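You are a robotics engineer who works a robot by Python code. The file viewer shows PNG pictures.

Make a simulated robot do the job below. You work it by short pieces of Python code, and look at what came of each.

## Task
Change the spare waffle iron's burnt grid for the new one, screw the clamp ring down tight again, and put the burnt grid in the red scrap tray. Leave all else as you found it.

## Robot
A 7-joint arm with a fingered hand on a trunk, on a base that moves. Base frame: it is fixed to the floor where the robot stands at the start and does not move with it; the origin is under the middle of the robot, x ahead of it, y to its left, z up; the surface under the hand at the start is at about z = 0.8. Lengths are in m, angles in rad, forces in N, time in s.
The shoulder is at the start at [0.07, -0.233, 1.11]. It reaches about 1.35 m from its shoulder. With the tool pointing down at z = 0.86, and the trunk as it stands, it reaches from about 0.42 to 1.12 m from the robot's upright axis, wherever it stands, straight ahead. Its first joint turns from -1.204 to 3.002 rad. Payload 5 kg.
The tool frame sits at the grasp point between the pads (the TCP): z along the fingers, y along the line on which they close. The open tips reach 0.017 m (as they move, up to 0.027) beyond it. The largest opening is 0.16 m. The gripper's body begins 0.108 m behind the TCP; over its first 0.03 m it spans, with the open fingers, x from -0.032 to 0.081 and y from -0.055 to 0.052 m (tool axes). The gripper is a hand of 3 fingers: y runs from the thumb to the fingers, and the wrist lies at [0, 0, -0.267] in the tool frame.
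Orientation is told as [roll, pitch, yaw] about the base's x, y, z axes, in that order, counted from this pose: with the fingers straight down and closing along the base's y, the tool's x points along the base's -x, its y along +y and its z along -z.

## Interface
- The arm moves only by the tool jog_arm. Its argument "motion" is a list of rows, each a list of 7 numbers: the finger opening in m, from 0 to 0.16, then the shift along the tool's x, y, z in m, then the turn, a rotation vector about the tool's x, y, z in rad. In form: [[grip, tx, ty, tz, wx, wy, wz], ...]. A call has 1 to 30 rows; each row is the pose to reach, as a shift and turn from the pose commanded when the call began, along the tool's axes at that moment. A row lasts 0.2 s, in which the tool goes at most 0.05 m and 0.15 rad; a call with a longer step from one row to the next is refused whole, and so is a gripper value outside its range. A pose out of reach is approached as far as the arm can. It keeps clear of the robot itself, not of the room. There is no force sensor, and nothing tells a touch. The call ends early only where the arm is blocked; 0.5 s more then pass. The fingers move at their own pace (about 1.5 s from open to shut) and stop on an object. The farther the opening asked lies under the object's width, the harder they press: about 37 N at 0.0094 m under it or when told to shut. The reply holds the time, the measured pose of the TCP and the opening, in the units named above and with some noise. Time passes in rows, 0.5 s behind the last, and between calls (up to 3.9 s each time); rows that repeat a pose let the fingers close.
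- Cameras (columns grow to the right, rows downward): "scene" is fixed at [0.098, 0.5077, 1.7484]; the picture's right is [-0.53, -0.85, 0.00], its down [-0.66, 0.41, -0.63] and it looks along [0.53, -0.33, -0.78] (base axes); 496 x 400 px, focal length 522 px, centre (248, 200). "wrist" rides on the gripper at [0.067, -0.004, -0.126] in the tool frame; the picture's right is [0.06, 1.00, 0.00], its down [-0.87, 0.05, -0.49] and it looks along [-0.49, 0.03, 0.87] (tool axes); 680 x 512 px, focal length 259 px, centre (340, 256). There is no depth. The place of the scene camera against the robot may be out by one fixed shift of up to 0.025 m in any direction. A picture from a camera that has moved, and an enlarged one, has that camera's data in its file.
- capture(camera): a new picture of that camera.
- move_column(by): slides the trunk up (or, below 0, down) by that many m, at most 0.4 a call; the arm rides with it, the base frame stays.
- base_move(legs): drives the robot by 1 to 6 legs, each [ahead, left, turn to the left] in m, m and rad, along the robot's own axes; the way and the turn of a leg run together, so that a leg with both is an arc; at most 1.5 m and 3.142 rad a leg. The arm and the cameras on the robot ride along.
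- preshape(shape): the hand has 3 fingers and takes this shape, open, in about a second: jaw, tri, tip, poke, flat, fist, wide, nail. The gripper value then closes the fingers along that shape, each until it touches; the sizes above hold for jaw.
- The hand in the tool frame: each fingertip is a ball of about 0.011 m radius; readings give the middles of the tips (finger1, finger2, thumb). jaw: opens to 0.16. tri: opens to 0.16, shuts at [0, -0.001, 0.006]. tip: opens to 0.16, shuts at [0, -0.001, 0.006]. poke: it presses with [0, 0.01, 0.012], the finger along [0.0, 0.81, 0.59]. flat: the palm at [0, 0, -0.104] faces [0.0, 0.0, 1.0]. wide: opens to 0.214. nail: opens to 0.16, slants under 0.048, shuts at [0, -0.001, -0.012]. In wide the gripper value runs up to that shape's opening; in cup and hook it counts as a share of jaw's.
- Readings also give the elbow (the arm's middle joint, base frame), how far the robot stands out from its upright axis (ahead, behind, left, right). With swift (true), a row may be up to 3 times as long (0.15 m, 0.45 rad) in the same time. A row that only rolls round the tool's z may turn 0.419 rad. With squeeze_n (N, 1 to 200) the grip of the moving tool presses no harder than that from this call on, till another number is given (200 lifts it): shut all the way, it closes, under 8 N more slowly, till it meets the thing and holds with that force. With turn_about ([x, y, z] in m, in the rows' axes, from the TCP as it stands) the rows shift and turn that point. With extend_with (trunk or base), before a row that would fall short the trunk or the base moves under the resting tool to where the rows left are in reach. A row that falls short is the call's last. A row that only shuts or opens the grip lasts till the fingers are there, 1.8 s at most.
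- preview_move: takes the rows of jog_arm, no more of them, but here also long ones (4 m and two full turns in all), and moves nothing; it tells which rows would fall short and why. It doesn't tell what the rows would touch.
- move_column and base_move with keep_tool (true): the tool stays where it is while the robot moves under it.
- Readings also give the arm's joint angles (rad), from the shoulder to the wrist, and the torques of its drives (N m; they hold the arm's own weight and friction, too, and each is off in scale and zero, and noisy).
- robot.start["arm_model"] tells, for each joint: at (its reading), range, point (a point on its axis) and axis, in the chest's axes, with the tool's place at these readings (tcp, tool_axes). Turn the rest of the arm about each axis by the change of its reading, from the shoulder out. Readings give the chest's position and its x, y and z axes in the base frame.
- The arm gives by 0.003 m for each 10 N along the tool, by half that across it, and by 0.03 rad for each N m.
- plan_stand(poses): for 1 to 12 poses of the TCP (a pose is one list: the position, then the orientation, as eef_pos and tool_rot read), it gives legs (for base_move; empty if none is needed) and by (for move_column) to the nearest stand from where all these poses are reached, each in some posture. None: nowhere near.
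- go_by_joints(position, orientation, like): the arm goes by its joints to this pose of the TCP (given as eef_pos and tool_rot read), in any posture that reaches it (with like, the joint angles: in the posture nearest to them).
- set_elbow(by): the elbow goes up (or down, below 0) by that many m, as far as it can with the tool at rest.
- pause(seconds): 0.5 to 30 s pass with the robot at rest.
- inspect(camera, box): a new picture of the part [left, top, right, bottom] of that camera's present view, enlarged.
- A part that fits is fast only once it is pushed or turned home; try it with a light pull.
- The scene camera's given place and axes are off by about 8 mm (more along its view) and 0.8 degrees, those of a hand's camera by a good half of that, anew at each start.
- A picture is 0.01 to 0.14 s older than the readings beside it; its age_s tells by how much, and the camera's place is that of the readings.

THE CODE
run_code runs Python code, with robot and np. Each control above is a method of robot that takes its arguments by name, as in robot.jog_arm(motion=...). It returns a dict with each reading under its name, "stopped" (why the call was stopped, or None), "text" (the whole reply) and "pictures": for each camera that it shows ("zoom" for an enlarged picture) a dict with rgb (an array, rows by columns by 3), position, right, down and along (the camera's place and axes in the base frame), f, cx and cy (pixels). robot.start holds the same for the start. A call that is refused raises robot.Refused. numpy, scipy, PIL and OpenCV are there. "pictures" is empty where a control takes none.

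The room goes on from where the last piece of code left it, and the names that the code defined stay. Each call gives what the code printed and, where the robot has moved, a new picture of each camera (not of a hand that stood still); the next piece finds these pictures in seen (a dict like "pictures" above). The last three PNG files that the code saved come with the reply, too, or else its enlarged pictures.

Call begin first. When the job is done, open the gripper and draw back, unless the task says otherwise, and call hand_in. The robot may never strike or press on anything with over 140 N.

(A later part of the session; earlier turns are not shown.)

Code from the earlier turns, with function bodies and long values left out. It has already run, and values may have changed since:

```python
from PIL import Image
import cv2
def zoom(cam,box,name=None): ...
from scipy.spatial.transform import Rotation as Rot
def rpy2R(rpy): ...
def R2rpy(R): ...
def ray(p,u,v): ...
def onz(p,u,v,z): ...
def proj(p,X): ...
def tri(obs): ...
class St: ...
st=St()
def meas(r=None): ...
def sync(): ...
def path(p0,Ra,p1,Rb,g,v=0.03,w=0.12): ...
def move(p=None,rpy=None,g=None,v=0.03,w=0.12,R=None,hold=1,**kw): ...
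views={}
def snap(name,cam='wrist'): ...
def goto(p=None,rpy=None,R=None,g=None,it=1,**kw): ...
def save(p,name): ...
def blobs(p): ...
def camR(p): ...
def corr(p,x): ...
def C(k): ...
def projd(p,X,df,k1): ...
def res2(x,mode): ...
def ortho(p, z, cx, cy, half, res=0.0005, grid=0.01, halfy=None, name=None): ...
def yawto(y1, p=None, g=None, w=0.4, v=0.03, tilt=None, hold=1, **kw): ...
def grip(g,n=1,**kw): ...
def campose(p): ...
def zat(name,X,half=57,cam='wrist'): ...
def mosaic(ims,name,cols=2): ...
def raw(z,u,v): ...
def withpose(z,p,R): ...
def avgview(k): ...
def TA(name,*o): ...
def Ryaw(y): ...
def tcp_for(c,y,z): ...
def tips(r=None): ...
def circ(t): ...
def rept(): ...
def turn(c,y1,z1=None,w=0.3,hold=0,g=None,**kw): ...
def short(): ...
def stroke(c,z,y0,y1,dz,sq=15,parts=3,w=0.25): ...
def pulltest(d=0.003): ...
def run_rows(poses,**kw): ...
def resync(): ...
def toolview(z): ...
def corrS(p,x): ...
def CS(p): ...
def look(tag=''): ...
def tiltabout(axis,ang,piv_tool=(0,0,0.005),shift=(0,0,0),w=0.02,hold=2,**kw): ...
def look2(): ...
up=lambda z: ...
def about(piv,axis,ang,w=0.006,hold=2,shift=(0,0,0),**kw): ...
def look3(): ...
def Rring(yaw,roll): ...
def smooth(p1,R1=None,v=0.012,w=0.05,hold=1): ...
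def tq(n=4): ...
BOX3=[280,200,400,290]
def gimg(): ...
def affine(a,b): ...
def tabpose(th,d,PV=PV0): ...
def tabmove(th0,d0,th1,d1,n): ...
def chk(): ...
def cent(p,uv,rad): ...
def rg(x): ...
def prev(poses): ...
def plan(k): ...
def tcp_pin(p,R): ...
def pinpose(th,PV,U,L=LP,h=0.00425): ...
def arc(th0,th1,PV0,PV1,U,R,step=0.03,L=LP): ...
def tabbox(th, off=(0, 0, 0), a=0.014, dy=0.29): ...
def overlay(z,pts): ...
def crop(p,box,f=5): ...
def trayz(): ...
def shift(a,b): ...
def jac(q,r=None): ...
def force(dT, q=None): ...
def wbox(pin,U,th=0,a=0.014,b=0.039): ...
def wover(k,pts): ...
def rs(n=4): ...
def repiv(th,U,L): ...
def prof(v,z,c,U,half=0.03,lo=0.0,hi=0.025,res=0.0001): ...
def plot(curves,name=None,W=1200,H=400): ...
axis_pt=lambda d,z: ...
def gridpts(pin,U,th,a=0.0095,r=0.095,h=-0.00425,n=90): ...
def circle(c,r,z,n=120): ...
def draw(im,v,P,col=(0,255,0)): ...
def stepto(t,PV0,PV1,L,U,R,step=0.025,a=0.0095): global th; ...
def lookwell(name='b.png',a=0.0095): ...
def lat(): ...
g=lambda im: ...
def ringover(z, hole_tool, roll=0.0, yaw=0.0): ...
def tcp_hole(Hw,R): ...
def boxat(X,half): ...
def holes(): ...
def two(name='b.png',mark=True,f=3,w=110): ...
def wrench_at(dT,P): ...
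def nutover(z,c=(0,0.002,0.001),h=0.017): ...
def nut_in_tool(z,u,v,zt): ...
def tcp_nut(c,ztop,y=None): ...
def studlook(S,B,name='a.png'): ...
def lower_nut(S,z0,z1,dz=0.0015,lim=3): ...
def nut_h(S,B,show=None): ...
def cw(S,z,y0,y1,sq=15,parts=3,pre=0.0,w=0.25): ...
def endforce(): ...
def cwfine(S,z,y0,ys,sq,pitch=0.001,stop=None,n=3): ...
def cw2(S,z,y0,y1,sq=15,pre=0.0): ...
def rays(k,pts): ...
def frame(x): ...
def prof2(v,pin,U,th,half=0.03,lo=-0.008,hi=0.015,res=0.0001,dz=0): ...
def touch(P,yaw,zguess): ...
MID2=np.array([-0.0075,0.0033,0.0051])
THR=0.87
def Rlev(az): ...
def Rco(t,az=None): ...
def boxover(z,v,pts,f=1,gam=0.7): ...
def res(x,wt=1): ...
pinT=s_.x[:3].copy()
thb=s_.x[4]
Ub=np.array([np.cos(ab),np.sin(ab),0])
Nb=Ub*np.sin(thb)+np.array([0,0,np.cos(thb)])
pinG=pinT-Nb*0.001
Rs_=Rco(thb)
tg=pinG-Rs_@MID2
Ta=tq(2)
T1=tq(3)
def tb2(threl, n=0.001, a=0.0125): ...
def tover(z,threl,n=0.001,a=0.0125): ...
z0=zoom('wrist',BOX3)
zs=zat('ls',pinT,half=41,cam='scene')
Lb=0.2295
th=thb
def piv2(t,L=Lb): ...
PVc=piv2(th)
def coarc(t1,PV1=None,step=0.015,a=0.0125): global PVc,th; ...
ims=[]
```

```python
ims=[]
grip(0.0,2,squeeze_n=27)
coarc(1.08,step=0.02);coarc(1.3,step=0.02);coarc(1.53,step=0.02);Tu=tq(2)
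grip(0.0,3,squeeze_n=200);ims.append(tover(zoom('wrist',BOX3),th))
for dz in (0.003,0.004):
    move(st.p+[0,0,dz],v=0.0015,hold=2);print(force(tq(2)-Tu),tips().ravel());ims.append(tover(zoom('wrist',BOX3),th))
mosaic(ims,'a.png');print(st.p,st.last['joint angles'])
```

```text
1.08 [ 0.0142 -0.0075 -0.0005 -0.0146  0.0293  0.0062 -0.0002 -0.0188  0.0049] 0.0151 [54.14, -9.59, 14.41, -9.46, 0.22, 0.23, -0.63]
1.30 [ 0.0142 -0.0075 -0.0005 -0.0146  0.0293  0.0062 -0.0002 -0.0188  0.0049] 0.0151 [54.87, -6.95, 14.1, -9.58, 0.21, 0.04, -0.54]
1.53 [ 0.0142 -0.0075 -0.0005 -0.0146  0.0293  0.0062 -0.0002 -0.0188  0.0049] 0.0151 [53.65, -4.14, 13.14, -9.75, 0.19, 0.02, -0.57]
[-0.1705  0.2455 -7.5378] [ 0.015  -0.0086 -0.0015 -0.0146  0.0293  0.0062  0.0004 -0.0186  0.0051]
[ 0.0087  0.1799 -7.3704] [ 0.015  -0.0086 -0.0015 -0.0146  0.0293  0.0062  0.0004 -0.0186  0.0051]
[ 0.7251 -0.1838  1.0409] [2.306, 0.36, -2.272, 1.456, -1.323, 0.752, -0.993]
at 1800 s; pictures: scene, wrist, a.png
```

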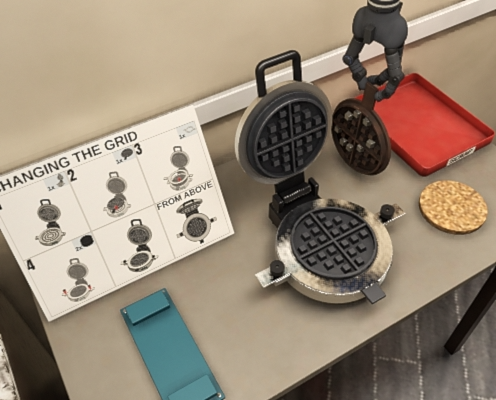

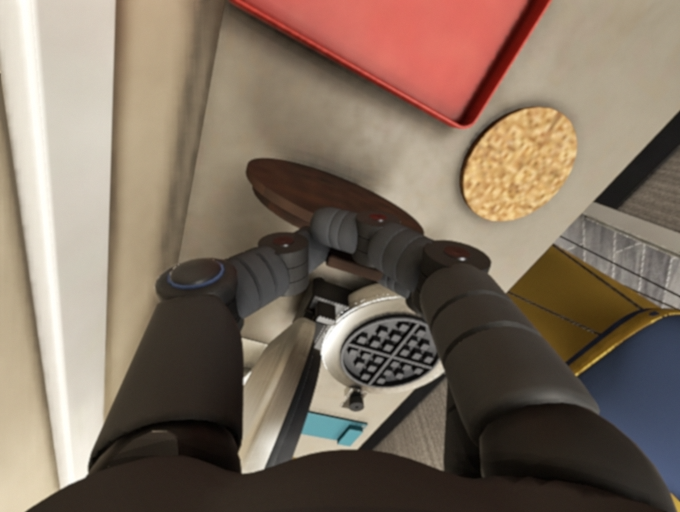

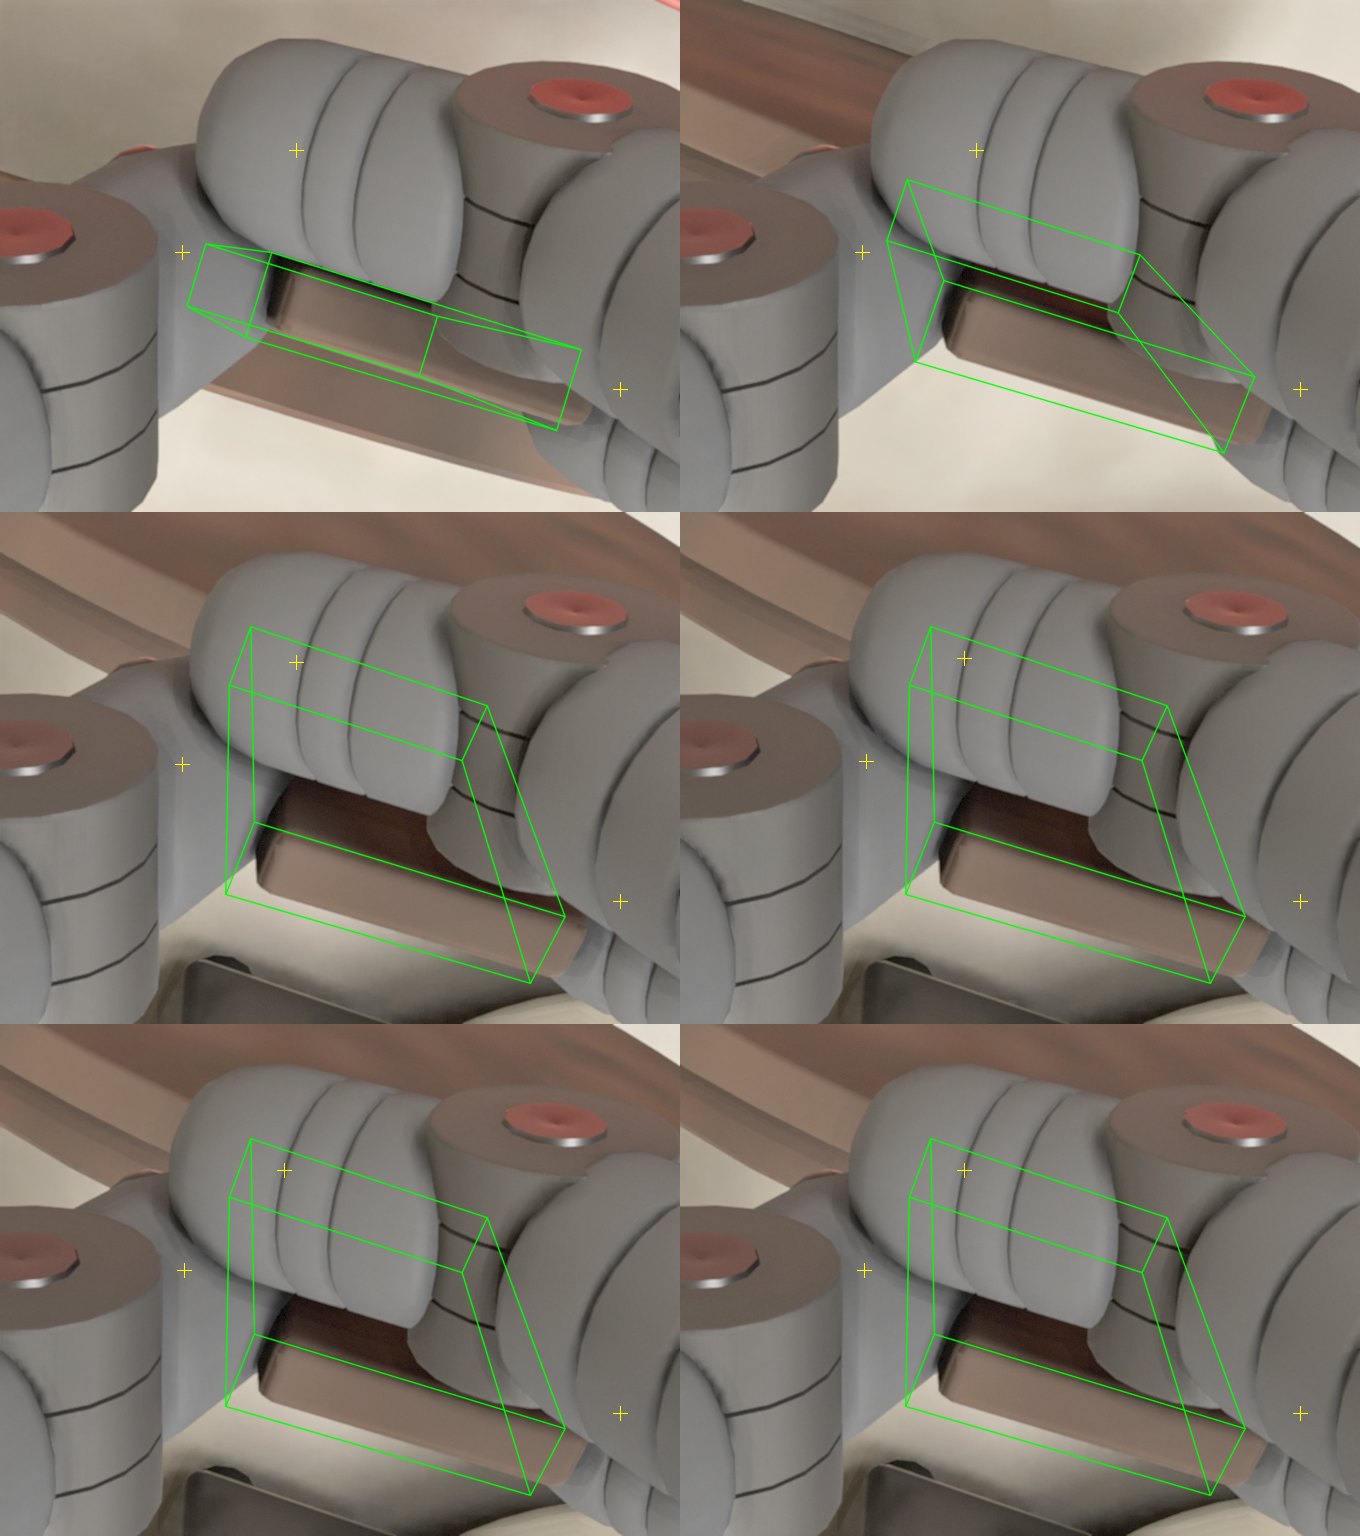

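```python
ims=[];tr2=trayz()
smooth(np.array([0.725,-0.19,1.095]),st.R,0.006)
smooth(np.array([0.73,-0.30,1.095]),Rlev(0.9),0.008,0.05)
ab=-0.022;Ub=np.array([np.cos(ab),np.sin(ab),0]);Vb=np.cross([0,0,1],Ub)
smooth(np.array([0.74,-0.412,1.095]),Rlev(ab),0.008,0.05);st.yaw=ab+0.305
ims.append(tover(zoom('wrist',BOX3),th))
MID3=MID2+np.array([0,0.0025,0])
tg=np.array([0.795,-0.4065,1.047])-Rlev(ab)@MID3
smooth(np.r_[tg[:2],1.09],st.R,0.008);smooth(tg,st.R,0.005);ims.append(tover(zoom('wrist',BOX3),th))
mosaic(ims,'a.png');short();print(st.last['joint angles'],st.last['elbow'])
pin=st.p+st.R@MID3
zw=zat('kw',pin-[0,0,0.2],half=170);vw=avgview('kw')
Image.fromarray(draw(zw['rgb'],vw,gridpts(pin,Ub,1.55,a=0.012))).save('b.png')
```

```text
yaw 0.28 meas 0.284 dp [ 1.5882 -0.9586  0.1518] open 0.0131 tq [61.79, -15.31, 14.26, -12.21, 0.45, 0.06, -0.65] circ [-5.601   5.8194] tipz [-1.5  6.2  5.1] None
[2.313, 0.499, -2.478, 1.199, -1.332, 0.805, 0.222] [0.3375, -0.481, 1.4285]
at 1819 s; pictures: scene, wrist, a.png, b.png
```

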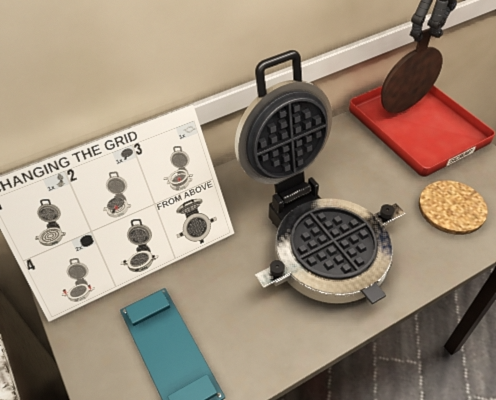

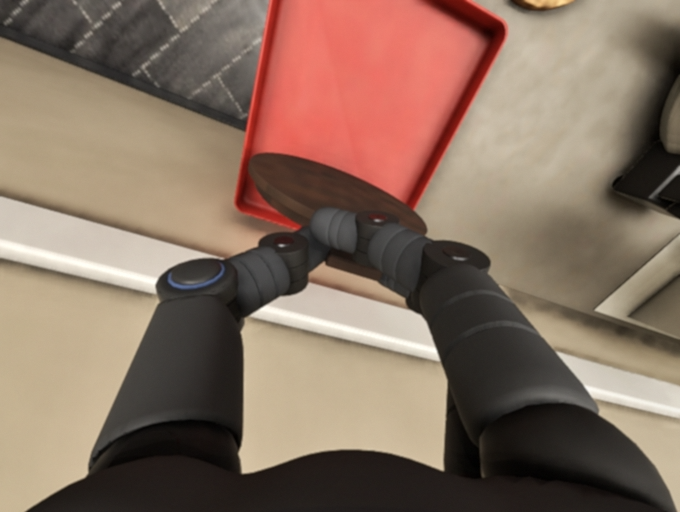

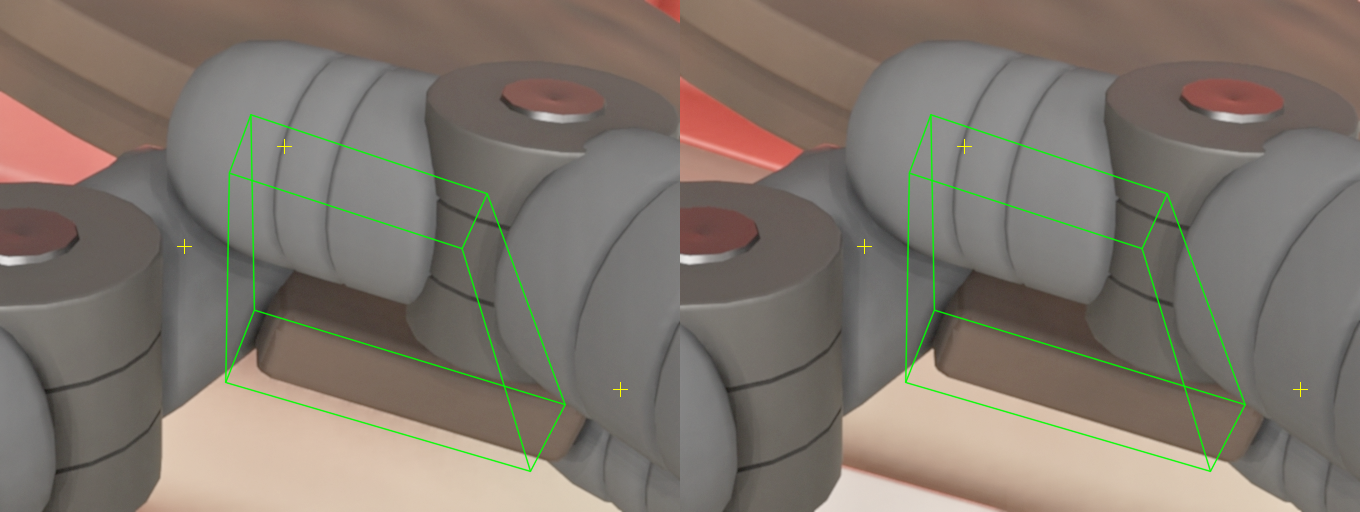

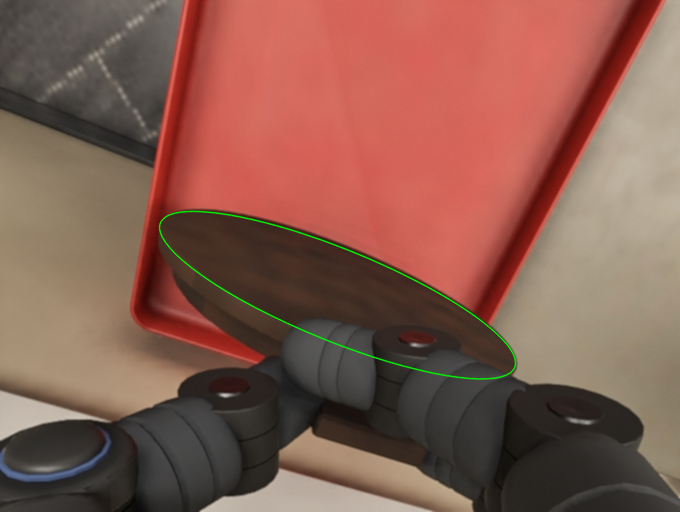

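```python
T0=tq(3)
for i in range(14):
    move(st.p-[0,0,0.0015],v=0.002,hold=2);F=force(tq(2)-T0);print(st.p,F)
    if F[2]>3.5: break
MID2_old=MID2.copy();MID2=MID3.copy()
ims=[];Lb=0.2305;th=1.55;PVc=piv2(th,Lb);print(PVc)
grip(0.0,2,squeeze_n=20)
def Rco(t,az=None): return Rlev(ab)
for t in (1.35,1.12,0.87): coarc(t,step=0.025)
tr3=trayz();print(shift(tr2[0],tr3[0]),shift(tr2[1],tr3[1]))
mosaic(ims,'a.png')
```

```text
[ 0.7894 -0.4144  1.0501] [-0.0081 -0.2322 -0.3209]
[ 0.7894 -0.4144  1.0486] [ 0.0054  0.0792 -0.0255]
[ 0.7894 -0.4144  1.0471] [ 0.0758 -0.0149 -0.1985]
[ 0.7894 -0.4144  1.0456] [-0.1243 -0.1569  0.2957]
[ 0.7894 -0.4144  1.0441] [ 0.0061 -0.1379 -0.625 ]
[ 0.7894 -0.4144  1.0426] [ 0.0126 -0.0043 -0.4307]
[ 0.7894 -0.4144  1.0411] [ 0.0359 -0.1902 -0.2282]
[ 0.7894 -0.4144  1.0396] [ 0.0924 -0.1275 -0.0263]
[ 0.7894 -0.4144  1.0381] [-0.1569 -0.1698  1.9695]
[ 0.7894 -0.4144  1.0366] [ 0.3086 -0.2461  3.8799]
[ 0.7955 -0.4065  0.8015]
1.35 [ 0.0139 -0.0075  0.0004 -0.0146  0.0293  0.0062  0.0004 -0.0186  0.0051] 0.013 [48.17, -16.58, 12.72, -8.07, 0.6, -0.13, -0.59]
1.12 [ 0.0139 -0.0075  0.0004 -0.0146  0.0293  0.0062  0.0004 -0.0186  0.0051] 0.0129 [45.08, -19.22, 14.32, -8.53, 0.74, -0.36, -0.65]
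0.87 [ 0.0149 -0.0058  0.0008 -0.0146  0.0293  0.0062  0.0004 -0.0186  0.0051] 0.0125 [44.55, -21.12, 16.71, -8.36, 0.5, -0.22, -0.57]
[-0.5745 -0.2117] [-3.785   0.7926]
at 1845 s; pictures: scene, wrist, a.png
```

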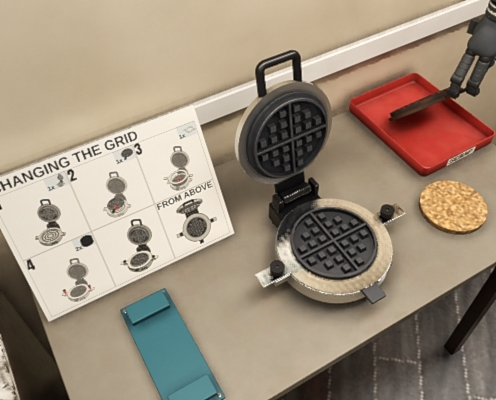

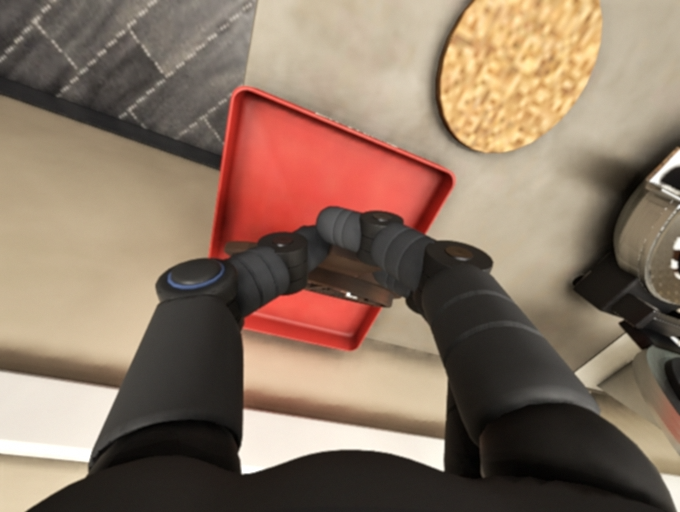

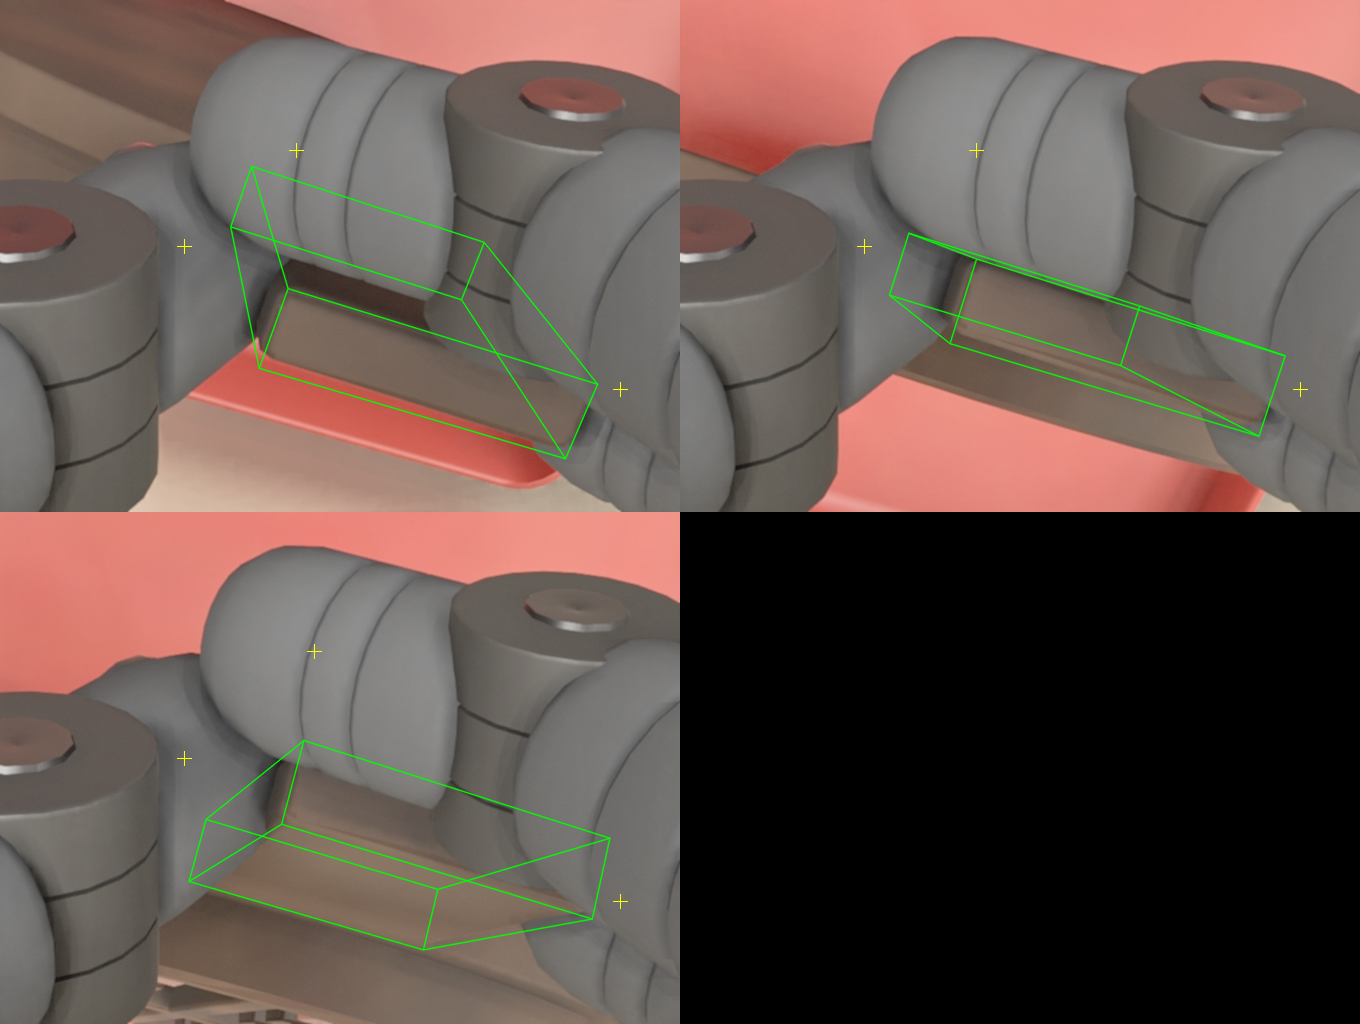

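```python
def Rco(t,az=None):
    return Rot.from_rotvec(Vb*min(t-THR,0)).as_matrix()@Rlev(ab)
print(prev([(pinpose(t,PVc+Ub*d,Ub,Lb)-Rco(t)@MID2,Rco(t)) for t,d in ((0.6,0),(0.33,0),(0.33,0.075))]))
ims=[]
coarc(0.6,step=0.02);coarc(0.33,step=0.02)
TB3=[345,80,386,113];tb_a=zoom('scene',TB3)
coarc(0.33,PVc+Ub*0.015);print('tray px',shift(tb_a,zoom('scene',TB3)))
mosaic(ims,'a.png');save(zoom('scene',[330,60,496,194]),'b.png')
```

```text
every row is in reach
fingertips at the last pose, as now bent (base frame): [[0.637, -0.421, 0.874], [0.655, -0.379, 0.881], [0.655, -0.429, 0.88]]
0.60 [ 0.0142 -0.0059 -0.0003 -0.0146  0.0293  0.0062  0.0004 -0.0186  0.0051] 0.0127 [36.6, -24.18, 17.8, -5.63, 0.96, -0.47, -0.63]
0.33 [ 0.0142 -0.0059 -0.0003 -0.0146  0.0293  0.0062  0.0004 -0.0186  0.0051] 0.0128 [31.32, -23.08, 18.98, -3.1, 1.69, -1.01, -0.73]
0.33 [ 0.0142 -0.0059 -0.0003 -0.0146  0.0293  0.0062  0.0004 -0.0186  0.0051] 0.0128 [32.08, -23.16, 19.28, -2.73, 1.87, -1.39, -0.56]
tray px [-0.1721 -0.1393]
at 1853 s; pictures: scene, wrist, a.png, b.png
```

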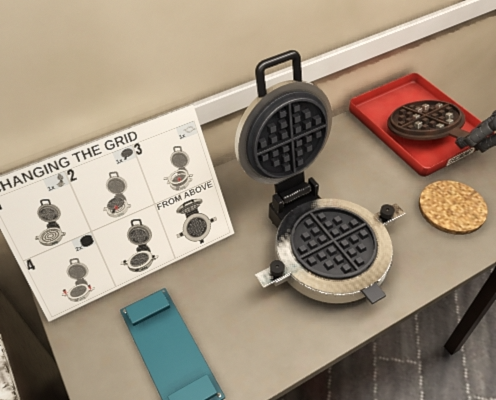

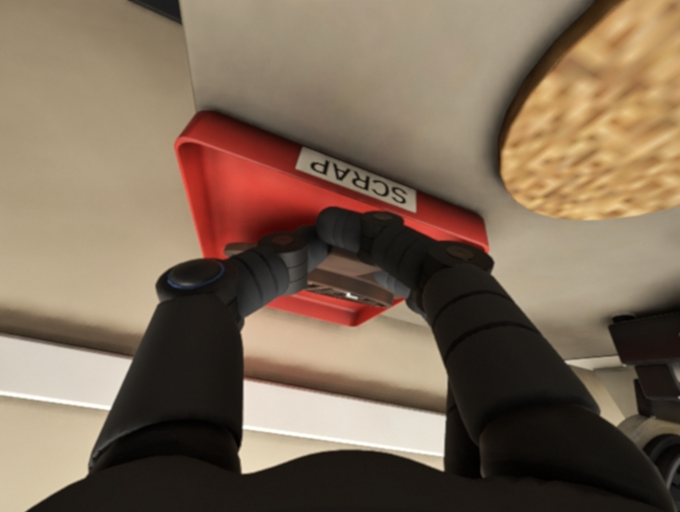

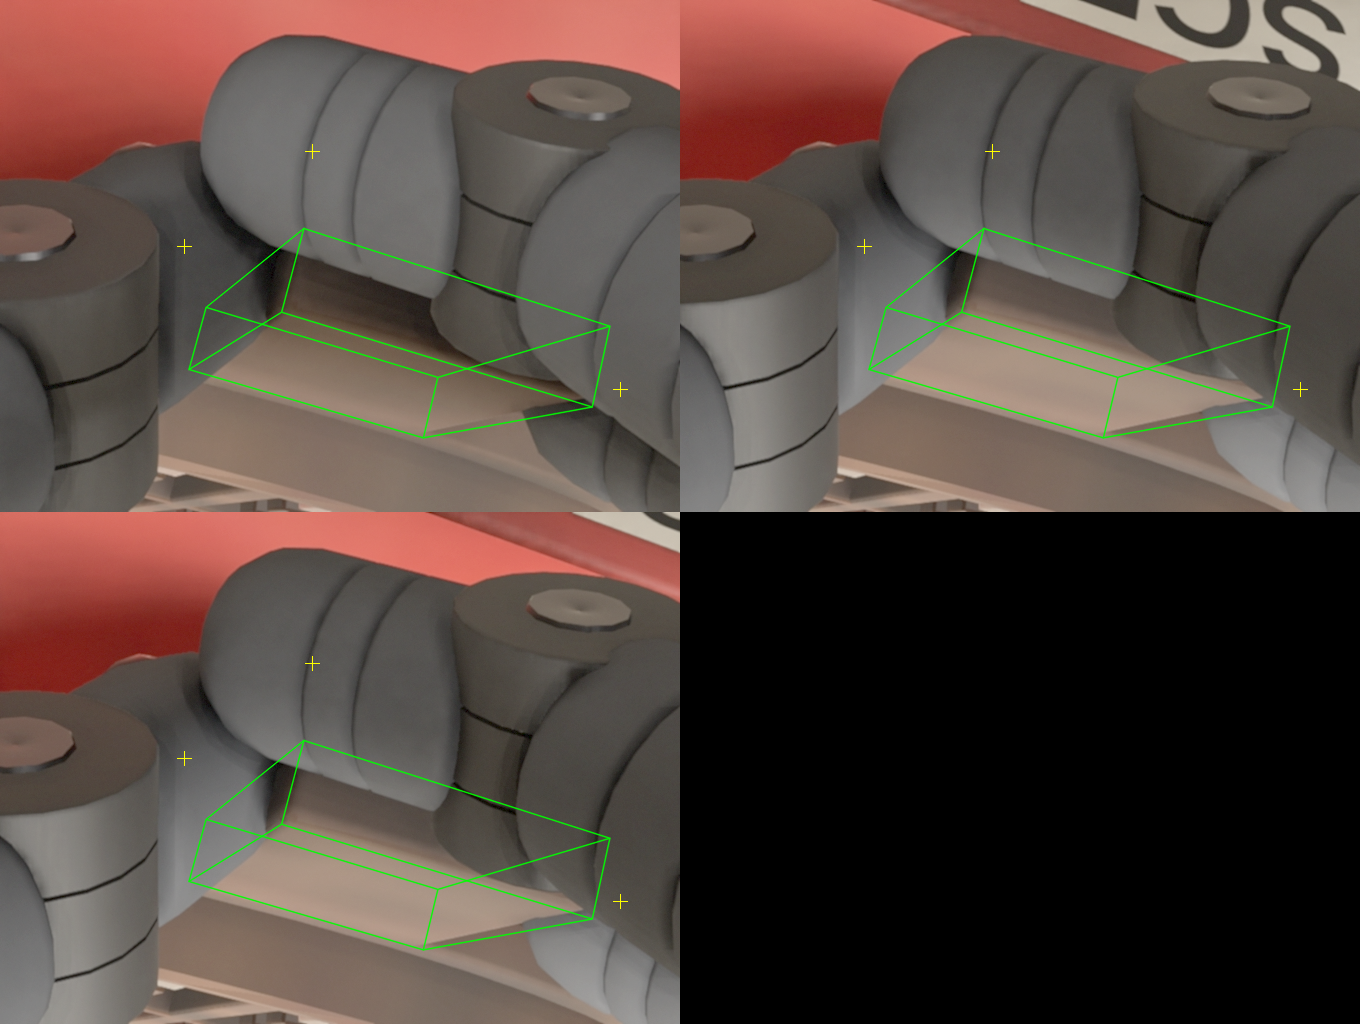

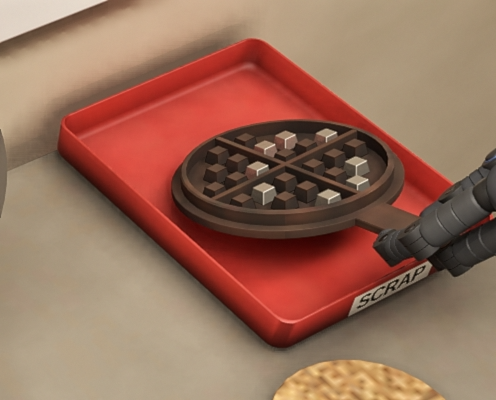

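```python
ims=[]
coarc(0.33,PVc+Ub*0.03);print('tray px',shift(tb_a,zoom('scene',TB3)))
coarc(0.30,PVc+Ub*0.032);print('tray px',shift(tb_a,zoom('scene',TB3)),PVc)
zs=zoom('scene',[330,60,496,194]);v=CS(zs)
pin=st.p+st.R@MID2
Image.fromarray(cv2.resize(draw(zs['rgb'],v,gridpts(pin,Ub,th,a=0.012,h=0.00425)),None,fx=2,fy=2,interpolation=cv2.INTER_CUBIC)).save('b.png');mosaic(ims,'a.png')
```

```text
0.33 [ 0.0142 -0.0059 -0.0003 -0.0146  0.0293  0.0062  0.0004 -0.0186  0.0051] 0.0128 [35.01, -21.41, 19.29, -3.34, 1.88, -1.39, -0.49]
tray px [-8.1376  1.3411]
0.30 [ 0.0142 -0.0059 -0.0003 -0.0146  0.0293  0.0062  0.0004 -0.0186  0.0051] 0.0127 [36.08, -20.52, 19.84, -3.57, 2.22, -1.34, -0.67]
tray px [-46.7763  14.7496] [ 0.8725 -0.4082  0.8015]
at 1857 s; pictures: scene, wrist, b.png, a.png
```

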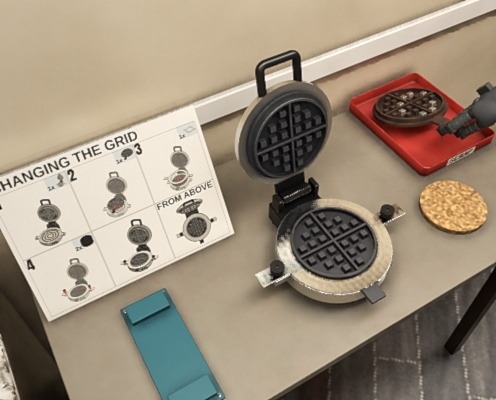

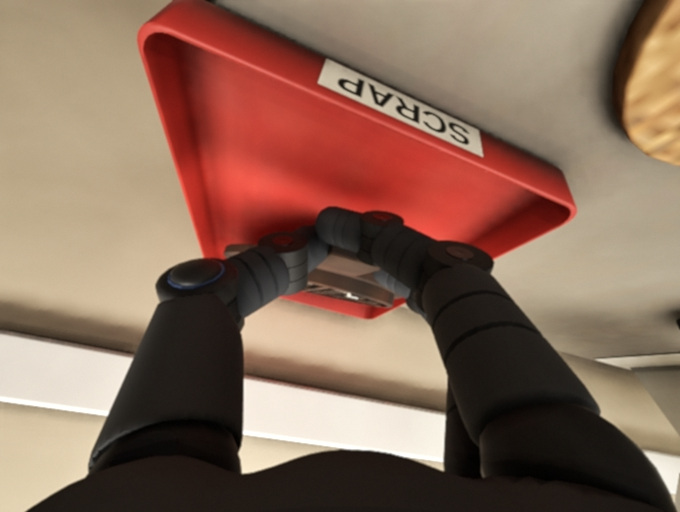

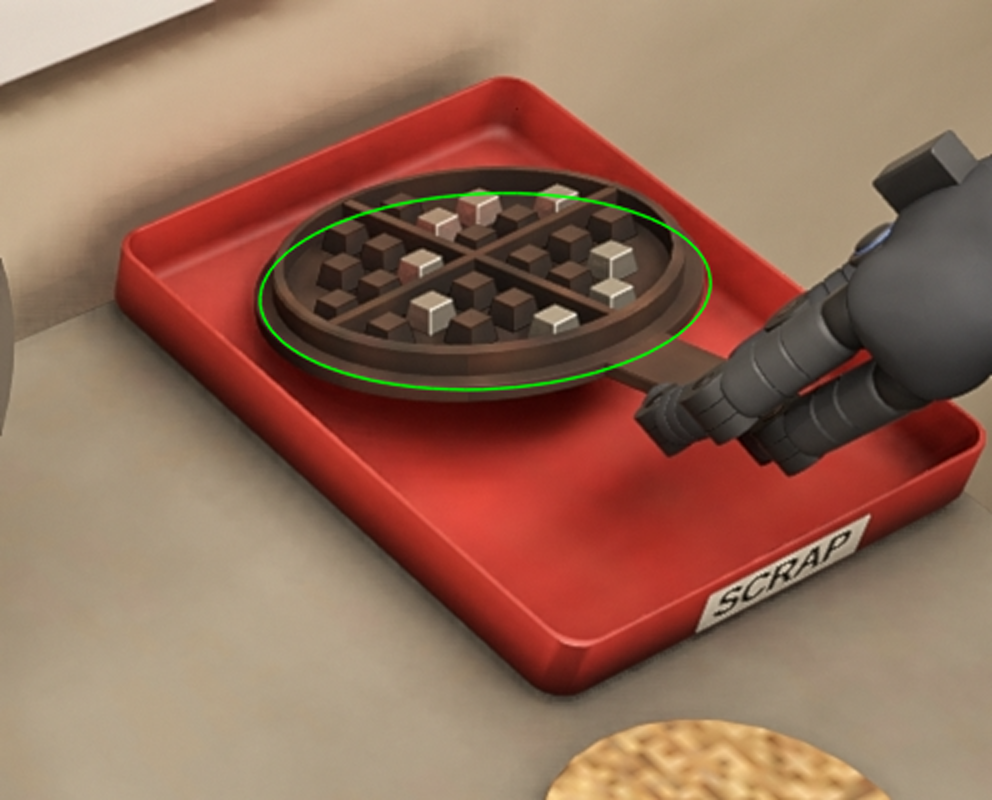

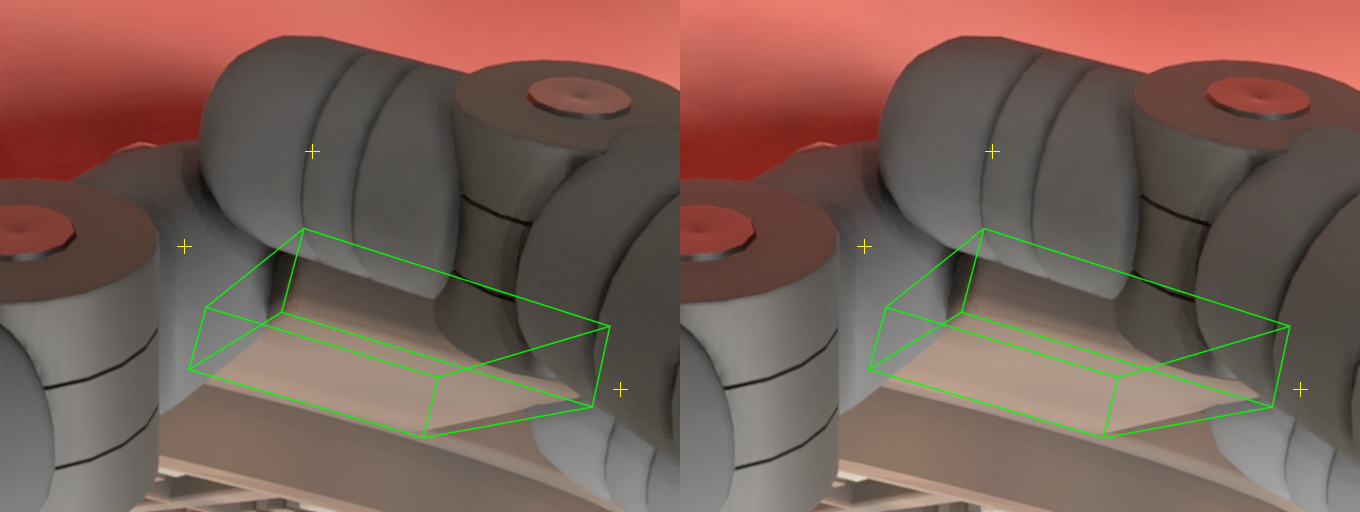

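```python
ims=[]
def leanarc(t1,l1,PV1=None,n=12):
    global th,PVc,lean
    PV1=PVc if PV1 is None else PV1;ps=[]
    for k in range(1,n+1):
        f=k/n;t=th+(t1-th)*f;R=Rot.from_rotvec(-Vb*(lean+(l1-lean)*f)).as_matrix()@Rlev(ab)
        ps.append((st.g,pinpose(t,PVc+(PV1-PVc)*f,Ub,Lb)-R@MID2,R))
    run_rows(ps+[ps[-1]]);th,PVc,lean=t1,PV1,l1
    ims.append(tover(zoom('wrist',BOX3),th+lean,a=0.011));print('%.2f %.2f'%(th,lean),st.p+st.R@MID2,tips().ravel(),st.last['opening'],st.last['joint torques'])
    if st.last['opening']<0.008: raise RuntimeError('lost')
lean=THR-th
leanarc(0.19,0.55,PVc+Ub*0.005,n=10)
leanarc(0.16,0.28,n=12)
leanarc(0.13,0.0,n=12)
T0=tq(2)
for t in (0.105,0.085,0.07):
    leanarc(t,0.0,n=3);F=force(tq(2)-T0);print(F)
    if np.linalg.norm(F)>3: break
mosaic(ims,'a.png');save(zoom('scene',[330,60,496,194]),'b.png')
```

```text
0.19 0.55 [ 0.652  -0.4034  0.8492] [ 0.0142 -0.0059 -0.0003 -0.0146  0.0293  0.0062  0.0004 -0.0186  0.0051] 0.0127 [36.18, -19.28, 19.54, -2.75, 1.98, -1.29, -0.65]
0.16 0.28 [ 0.6507 -0.4033  0.8424] [ 0.0142 -0.0059 -0.0003 -0.0146  0.0293  0.0062  0.0004 -0.0186  0.0051] 0.0129 [40.84, -19.17, 19.94, -3.5, 1.22, -0.52, -0.69]
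0.13 0.00 [ 0.6496 -0.4033  0.8356] [ 0.0149 -0.0077 -0.0006 -0.0146  0.0293  0.0062 -0.0003 -0.0198  0.0051] 0.0128 [46.99, -15.86, 18.6, -3.56, 0.52, -0.16, -0.62]
0.10 0.00 [ 0.6488 -0.4033  0.8298] [ 0.0149 -0.0077 -0.0006 -0.0146  0.0293  0.0062  0.0002 -0.0193  0.0048] 0.013 [47.78, -15.32, 18.81, -3.67, 0.32, 0.0, -0.57]
[-0.1348 -0.0954  0.0068]
0.09 0.00 [ 0.6483 -0.4033  0.8253] [ 0.0149 -0.0077 -0.0006 -0.0146  0.0293  0.0062  0.0002 -0.0193  0.0048] 0.0125 [48.42, -15.42, 19.06, -3.08, 0.14, 0.1, -0.72]
[ 0.1542 -0.0616 -0.0875]
0.07 0.00 [ 0.6479 -0.4033  0.8218] [ 0.0157 -0.0075 -0.0008 -0.0145  0.0285  0.0063  0.0002 -0.0193  0.0048] 0.0127 [47.97, -16.79, 19.4, -4.43, 0.87, -0.46, -0.61]
[-1.6888 -0.1362  0.1904]
at 1872 s; pictures: scene, wrist, a.png, b.png
```

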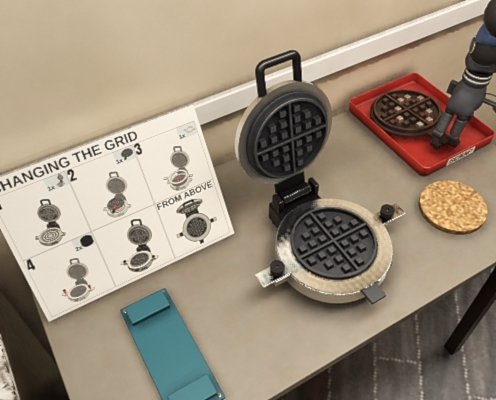

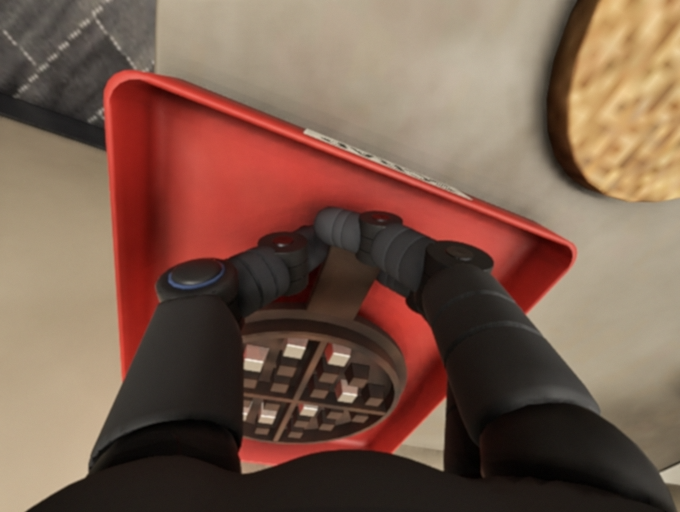

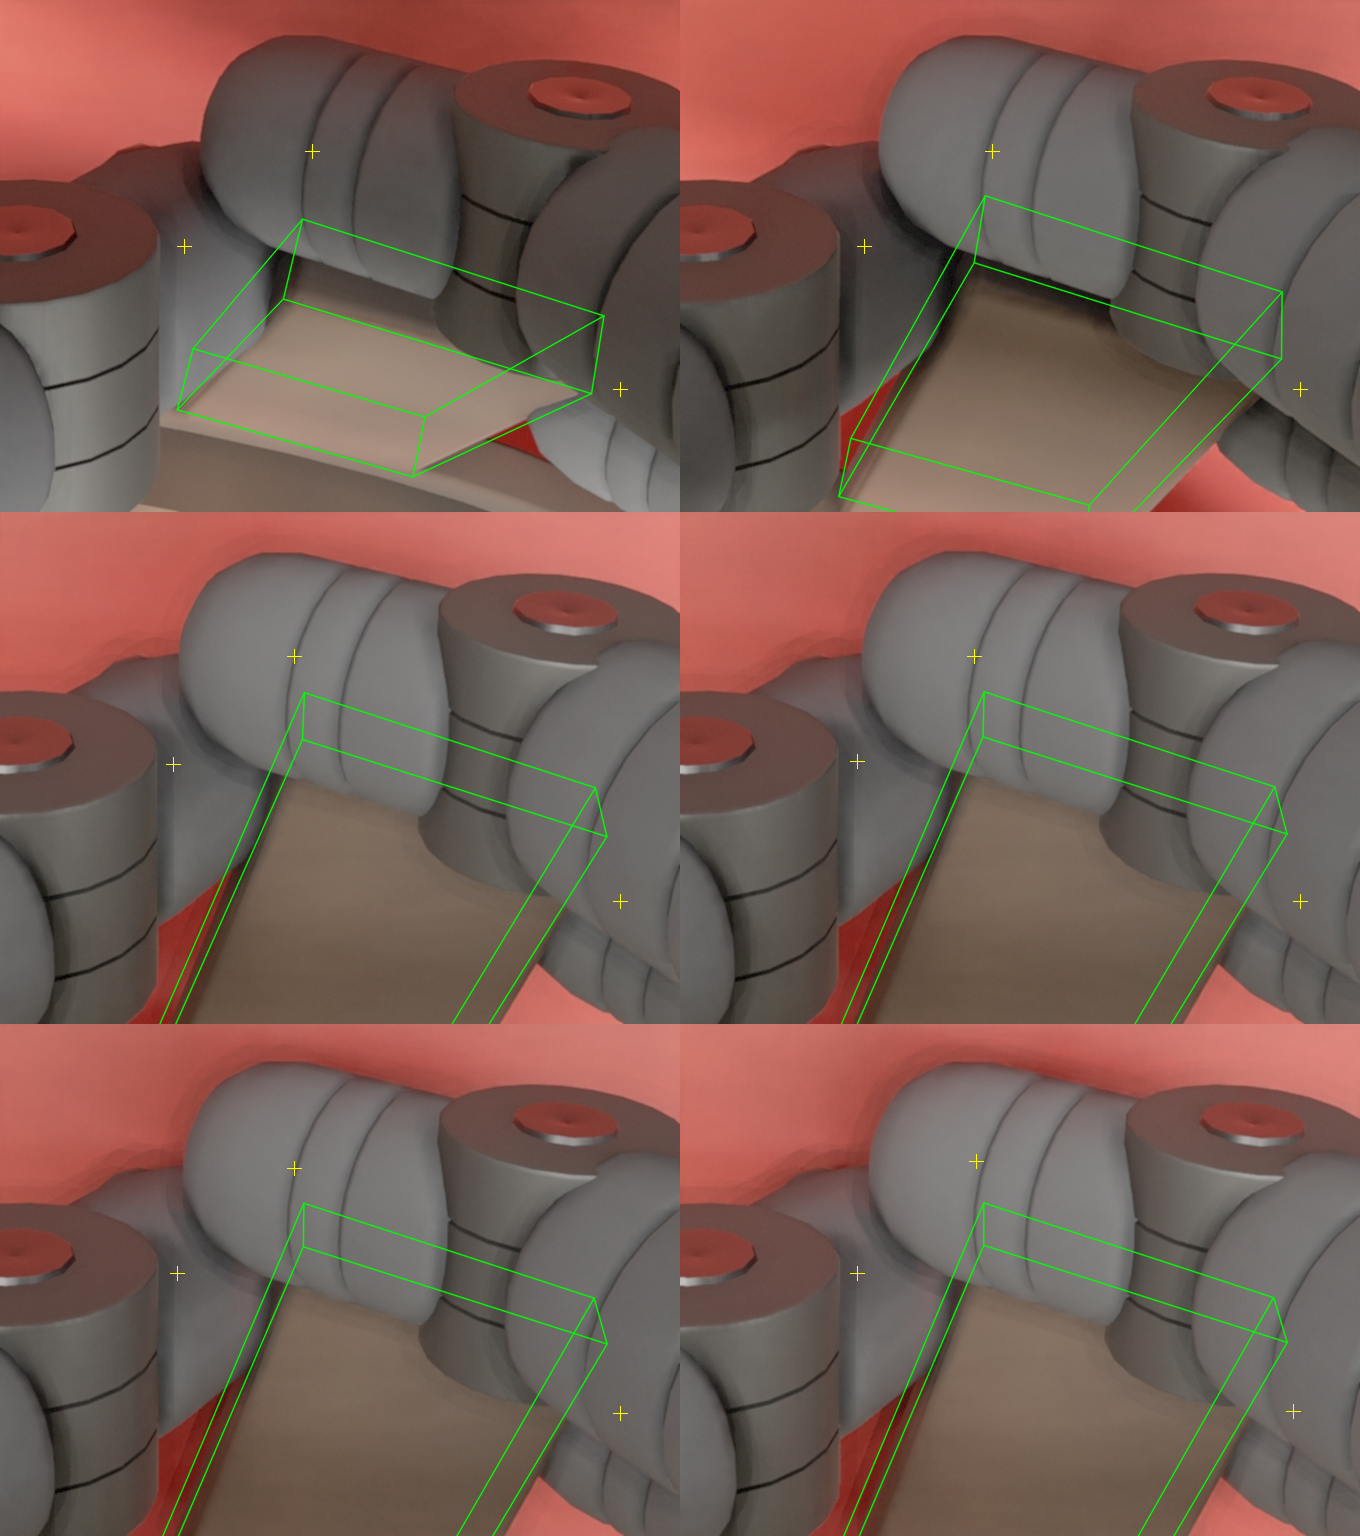

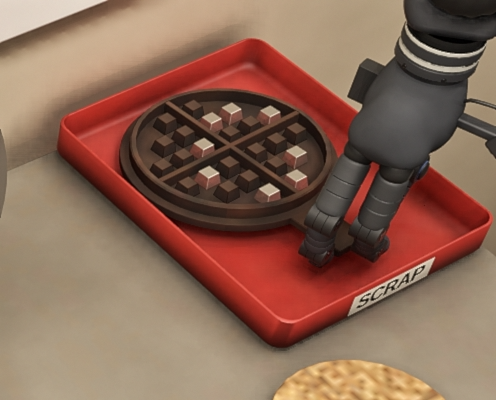

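```python
move(st.p+[0.0005,0,-0.0015],v=0.001,hold=1)
grip(0.03,2);grip(0.037,2);short()
move(st.p+[0,0,0.05],v=0.008)
move([0.70,-0.39,1.02],R=Ryaw(0.3),g=0.12,v=0.025,hold=2);st.yaw=0.3
snap('ty3');views['ty3']['cmd']=(st.p.copy(),st.R.copy())
ortho(avgview('ty3'),0.835,0.745,-0.37,0.19,0.0005,0.02,name='a.png')
Image.fromarray(cv2.resize(zoom('scene',[330,60,496,194])['rgb'],None,fx=2,fy=2,interpolation=cv2.INTER_CUBIC)).save('b.png')
```

```text
yaw 0.28 meas 0.284 dp [-0.8533 -0.3944 -0.7711] open 0.036 tq [45.76, -15.64, 17.65, -3.16, 0.31, -0.06, -0.65] circ [0.425  1.2545] tipz [5.9 7.  5.5] None
at 1879 s; pictures: scene, wrist, a.png, b.png
```

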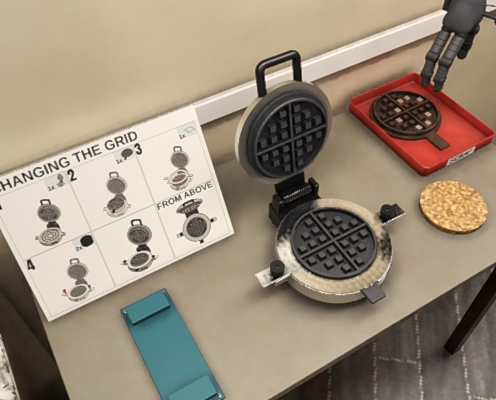

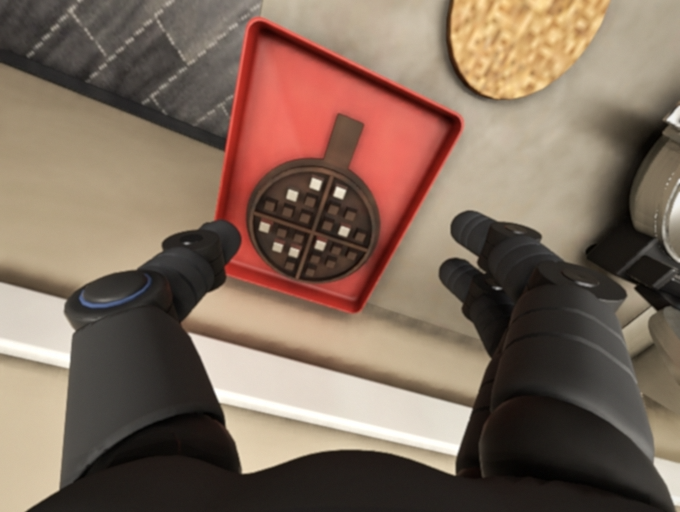

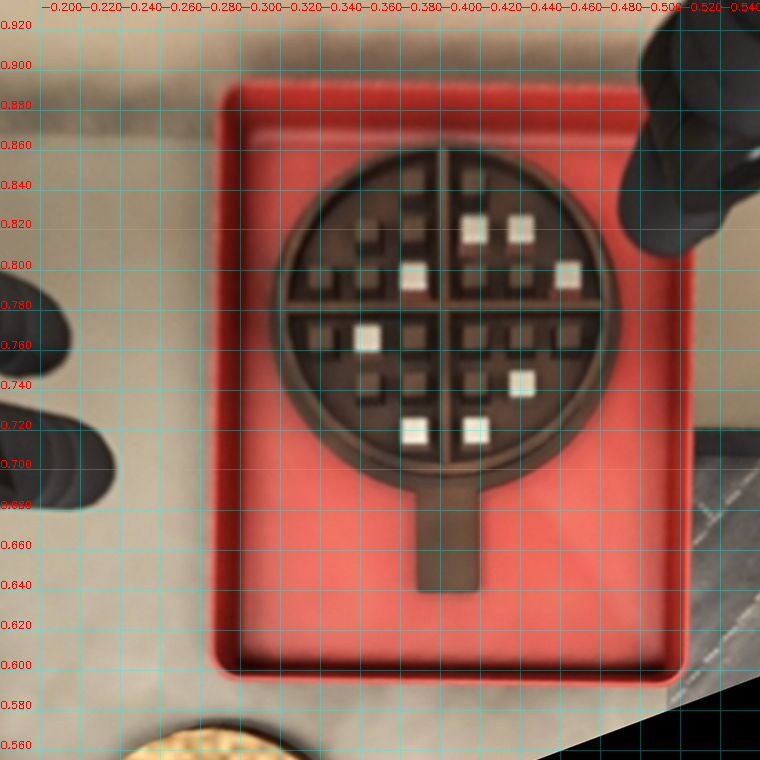

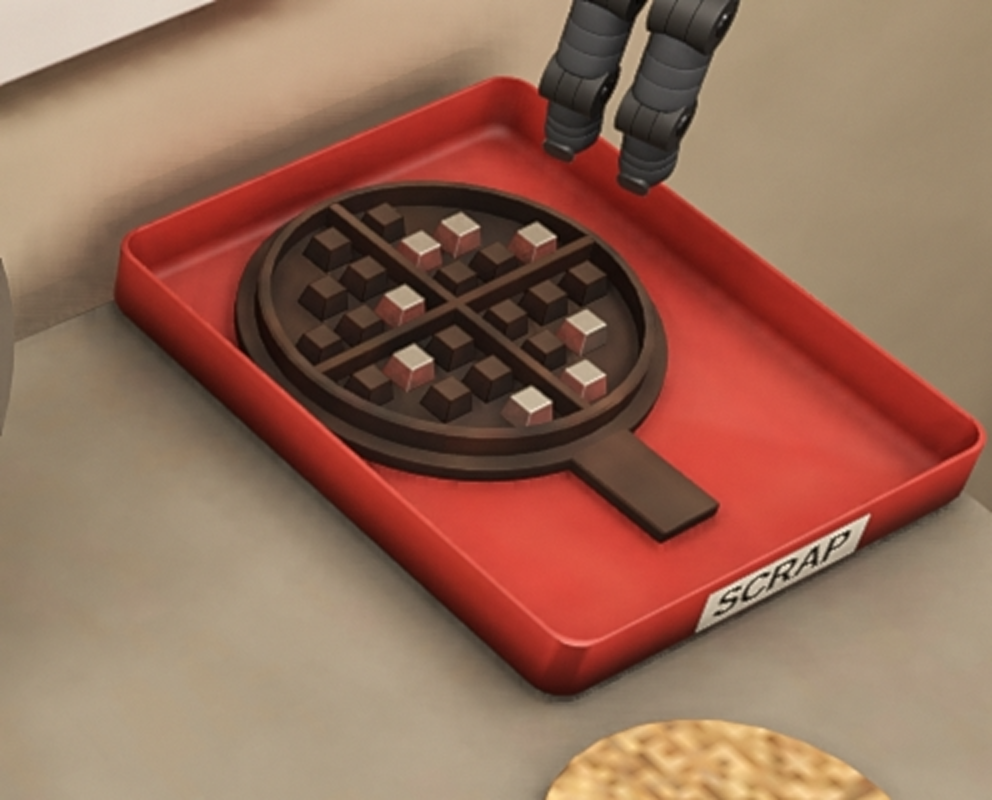

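```python
print(st.p, st.g, st.yaw)
r=move([0.62,-0.39,1.10],v=0.03)
r=move([0.45,-0.33,1.12],v=0.03)
print(st.p, st.g)
from PIL import Image
c=robot.capture(camera="scene")
a=robot.start["pictures"]["scene"]["rgb"]; b=c["pictures"]["scene"]["rgb"]
Image.fromarray(np.hstack([a,b]).astype(np.uint8)).resize((496*4,400*2),Image.LANCZOS).save("final_cmp.png")
```

```text
[ 0.7  -0.39  1.02] 0.12 0.3
[ 0.45 -0.33  1.12] 0.12
at 1882 s; pictures: scene, wrist, final_cmp.png
```

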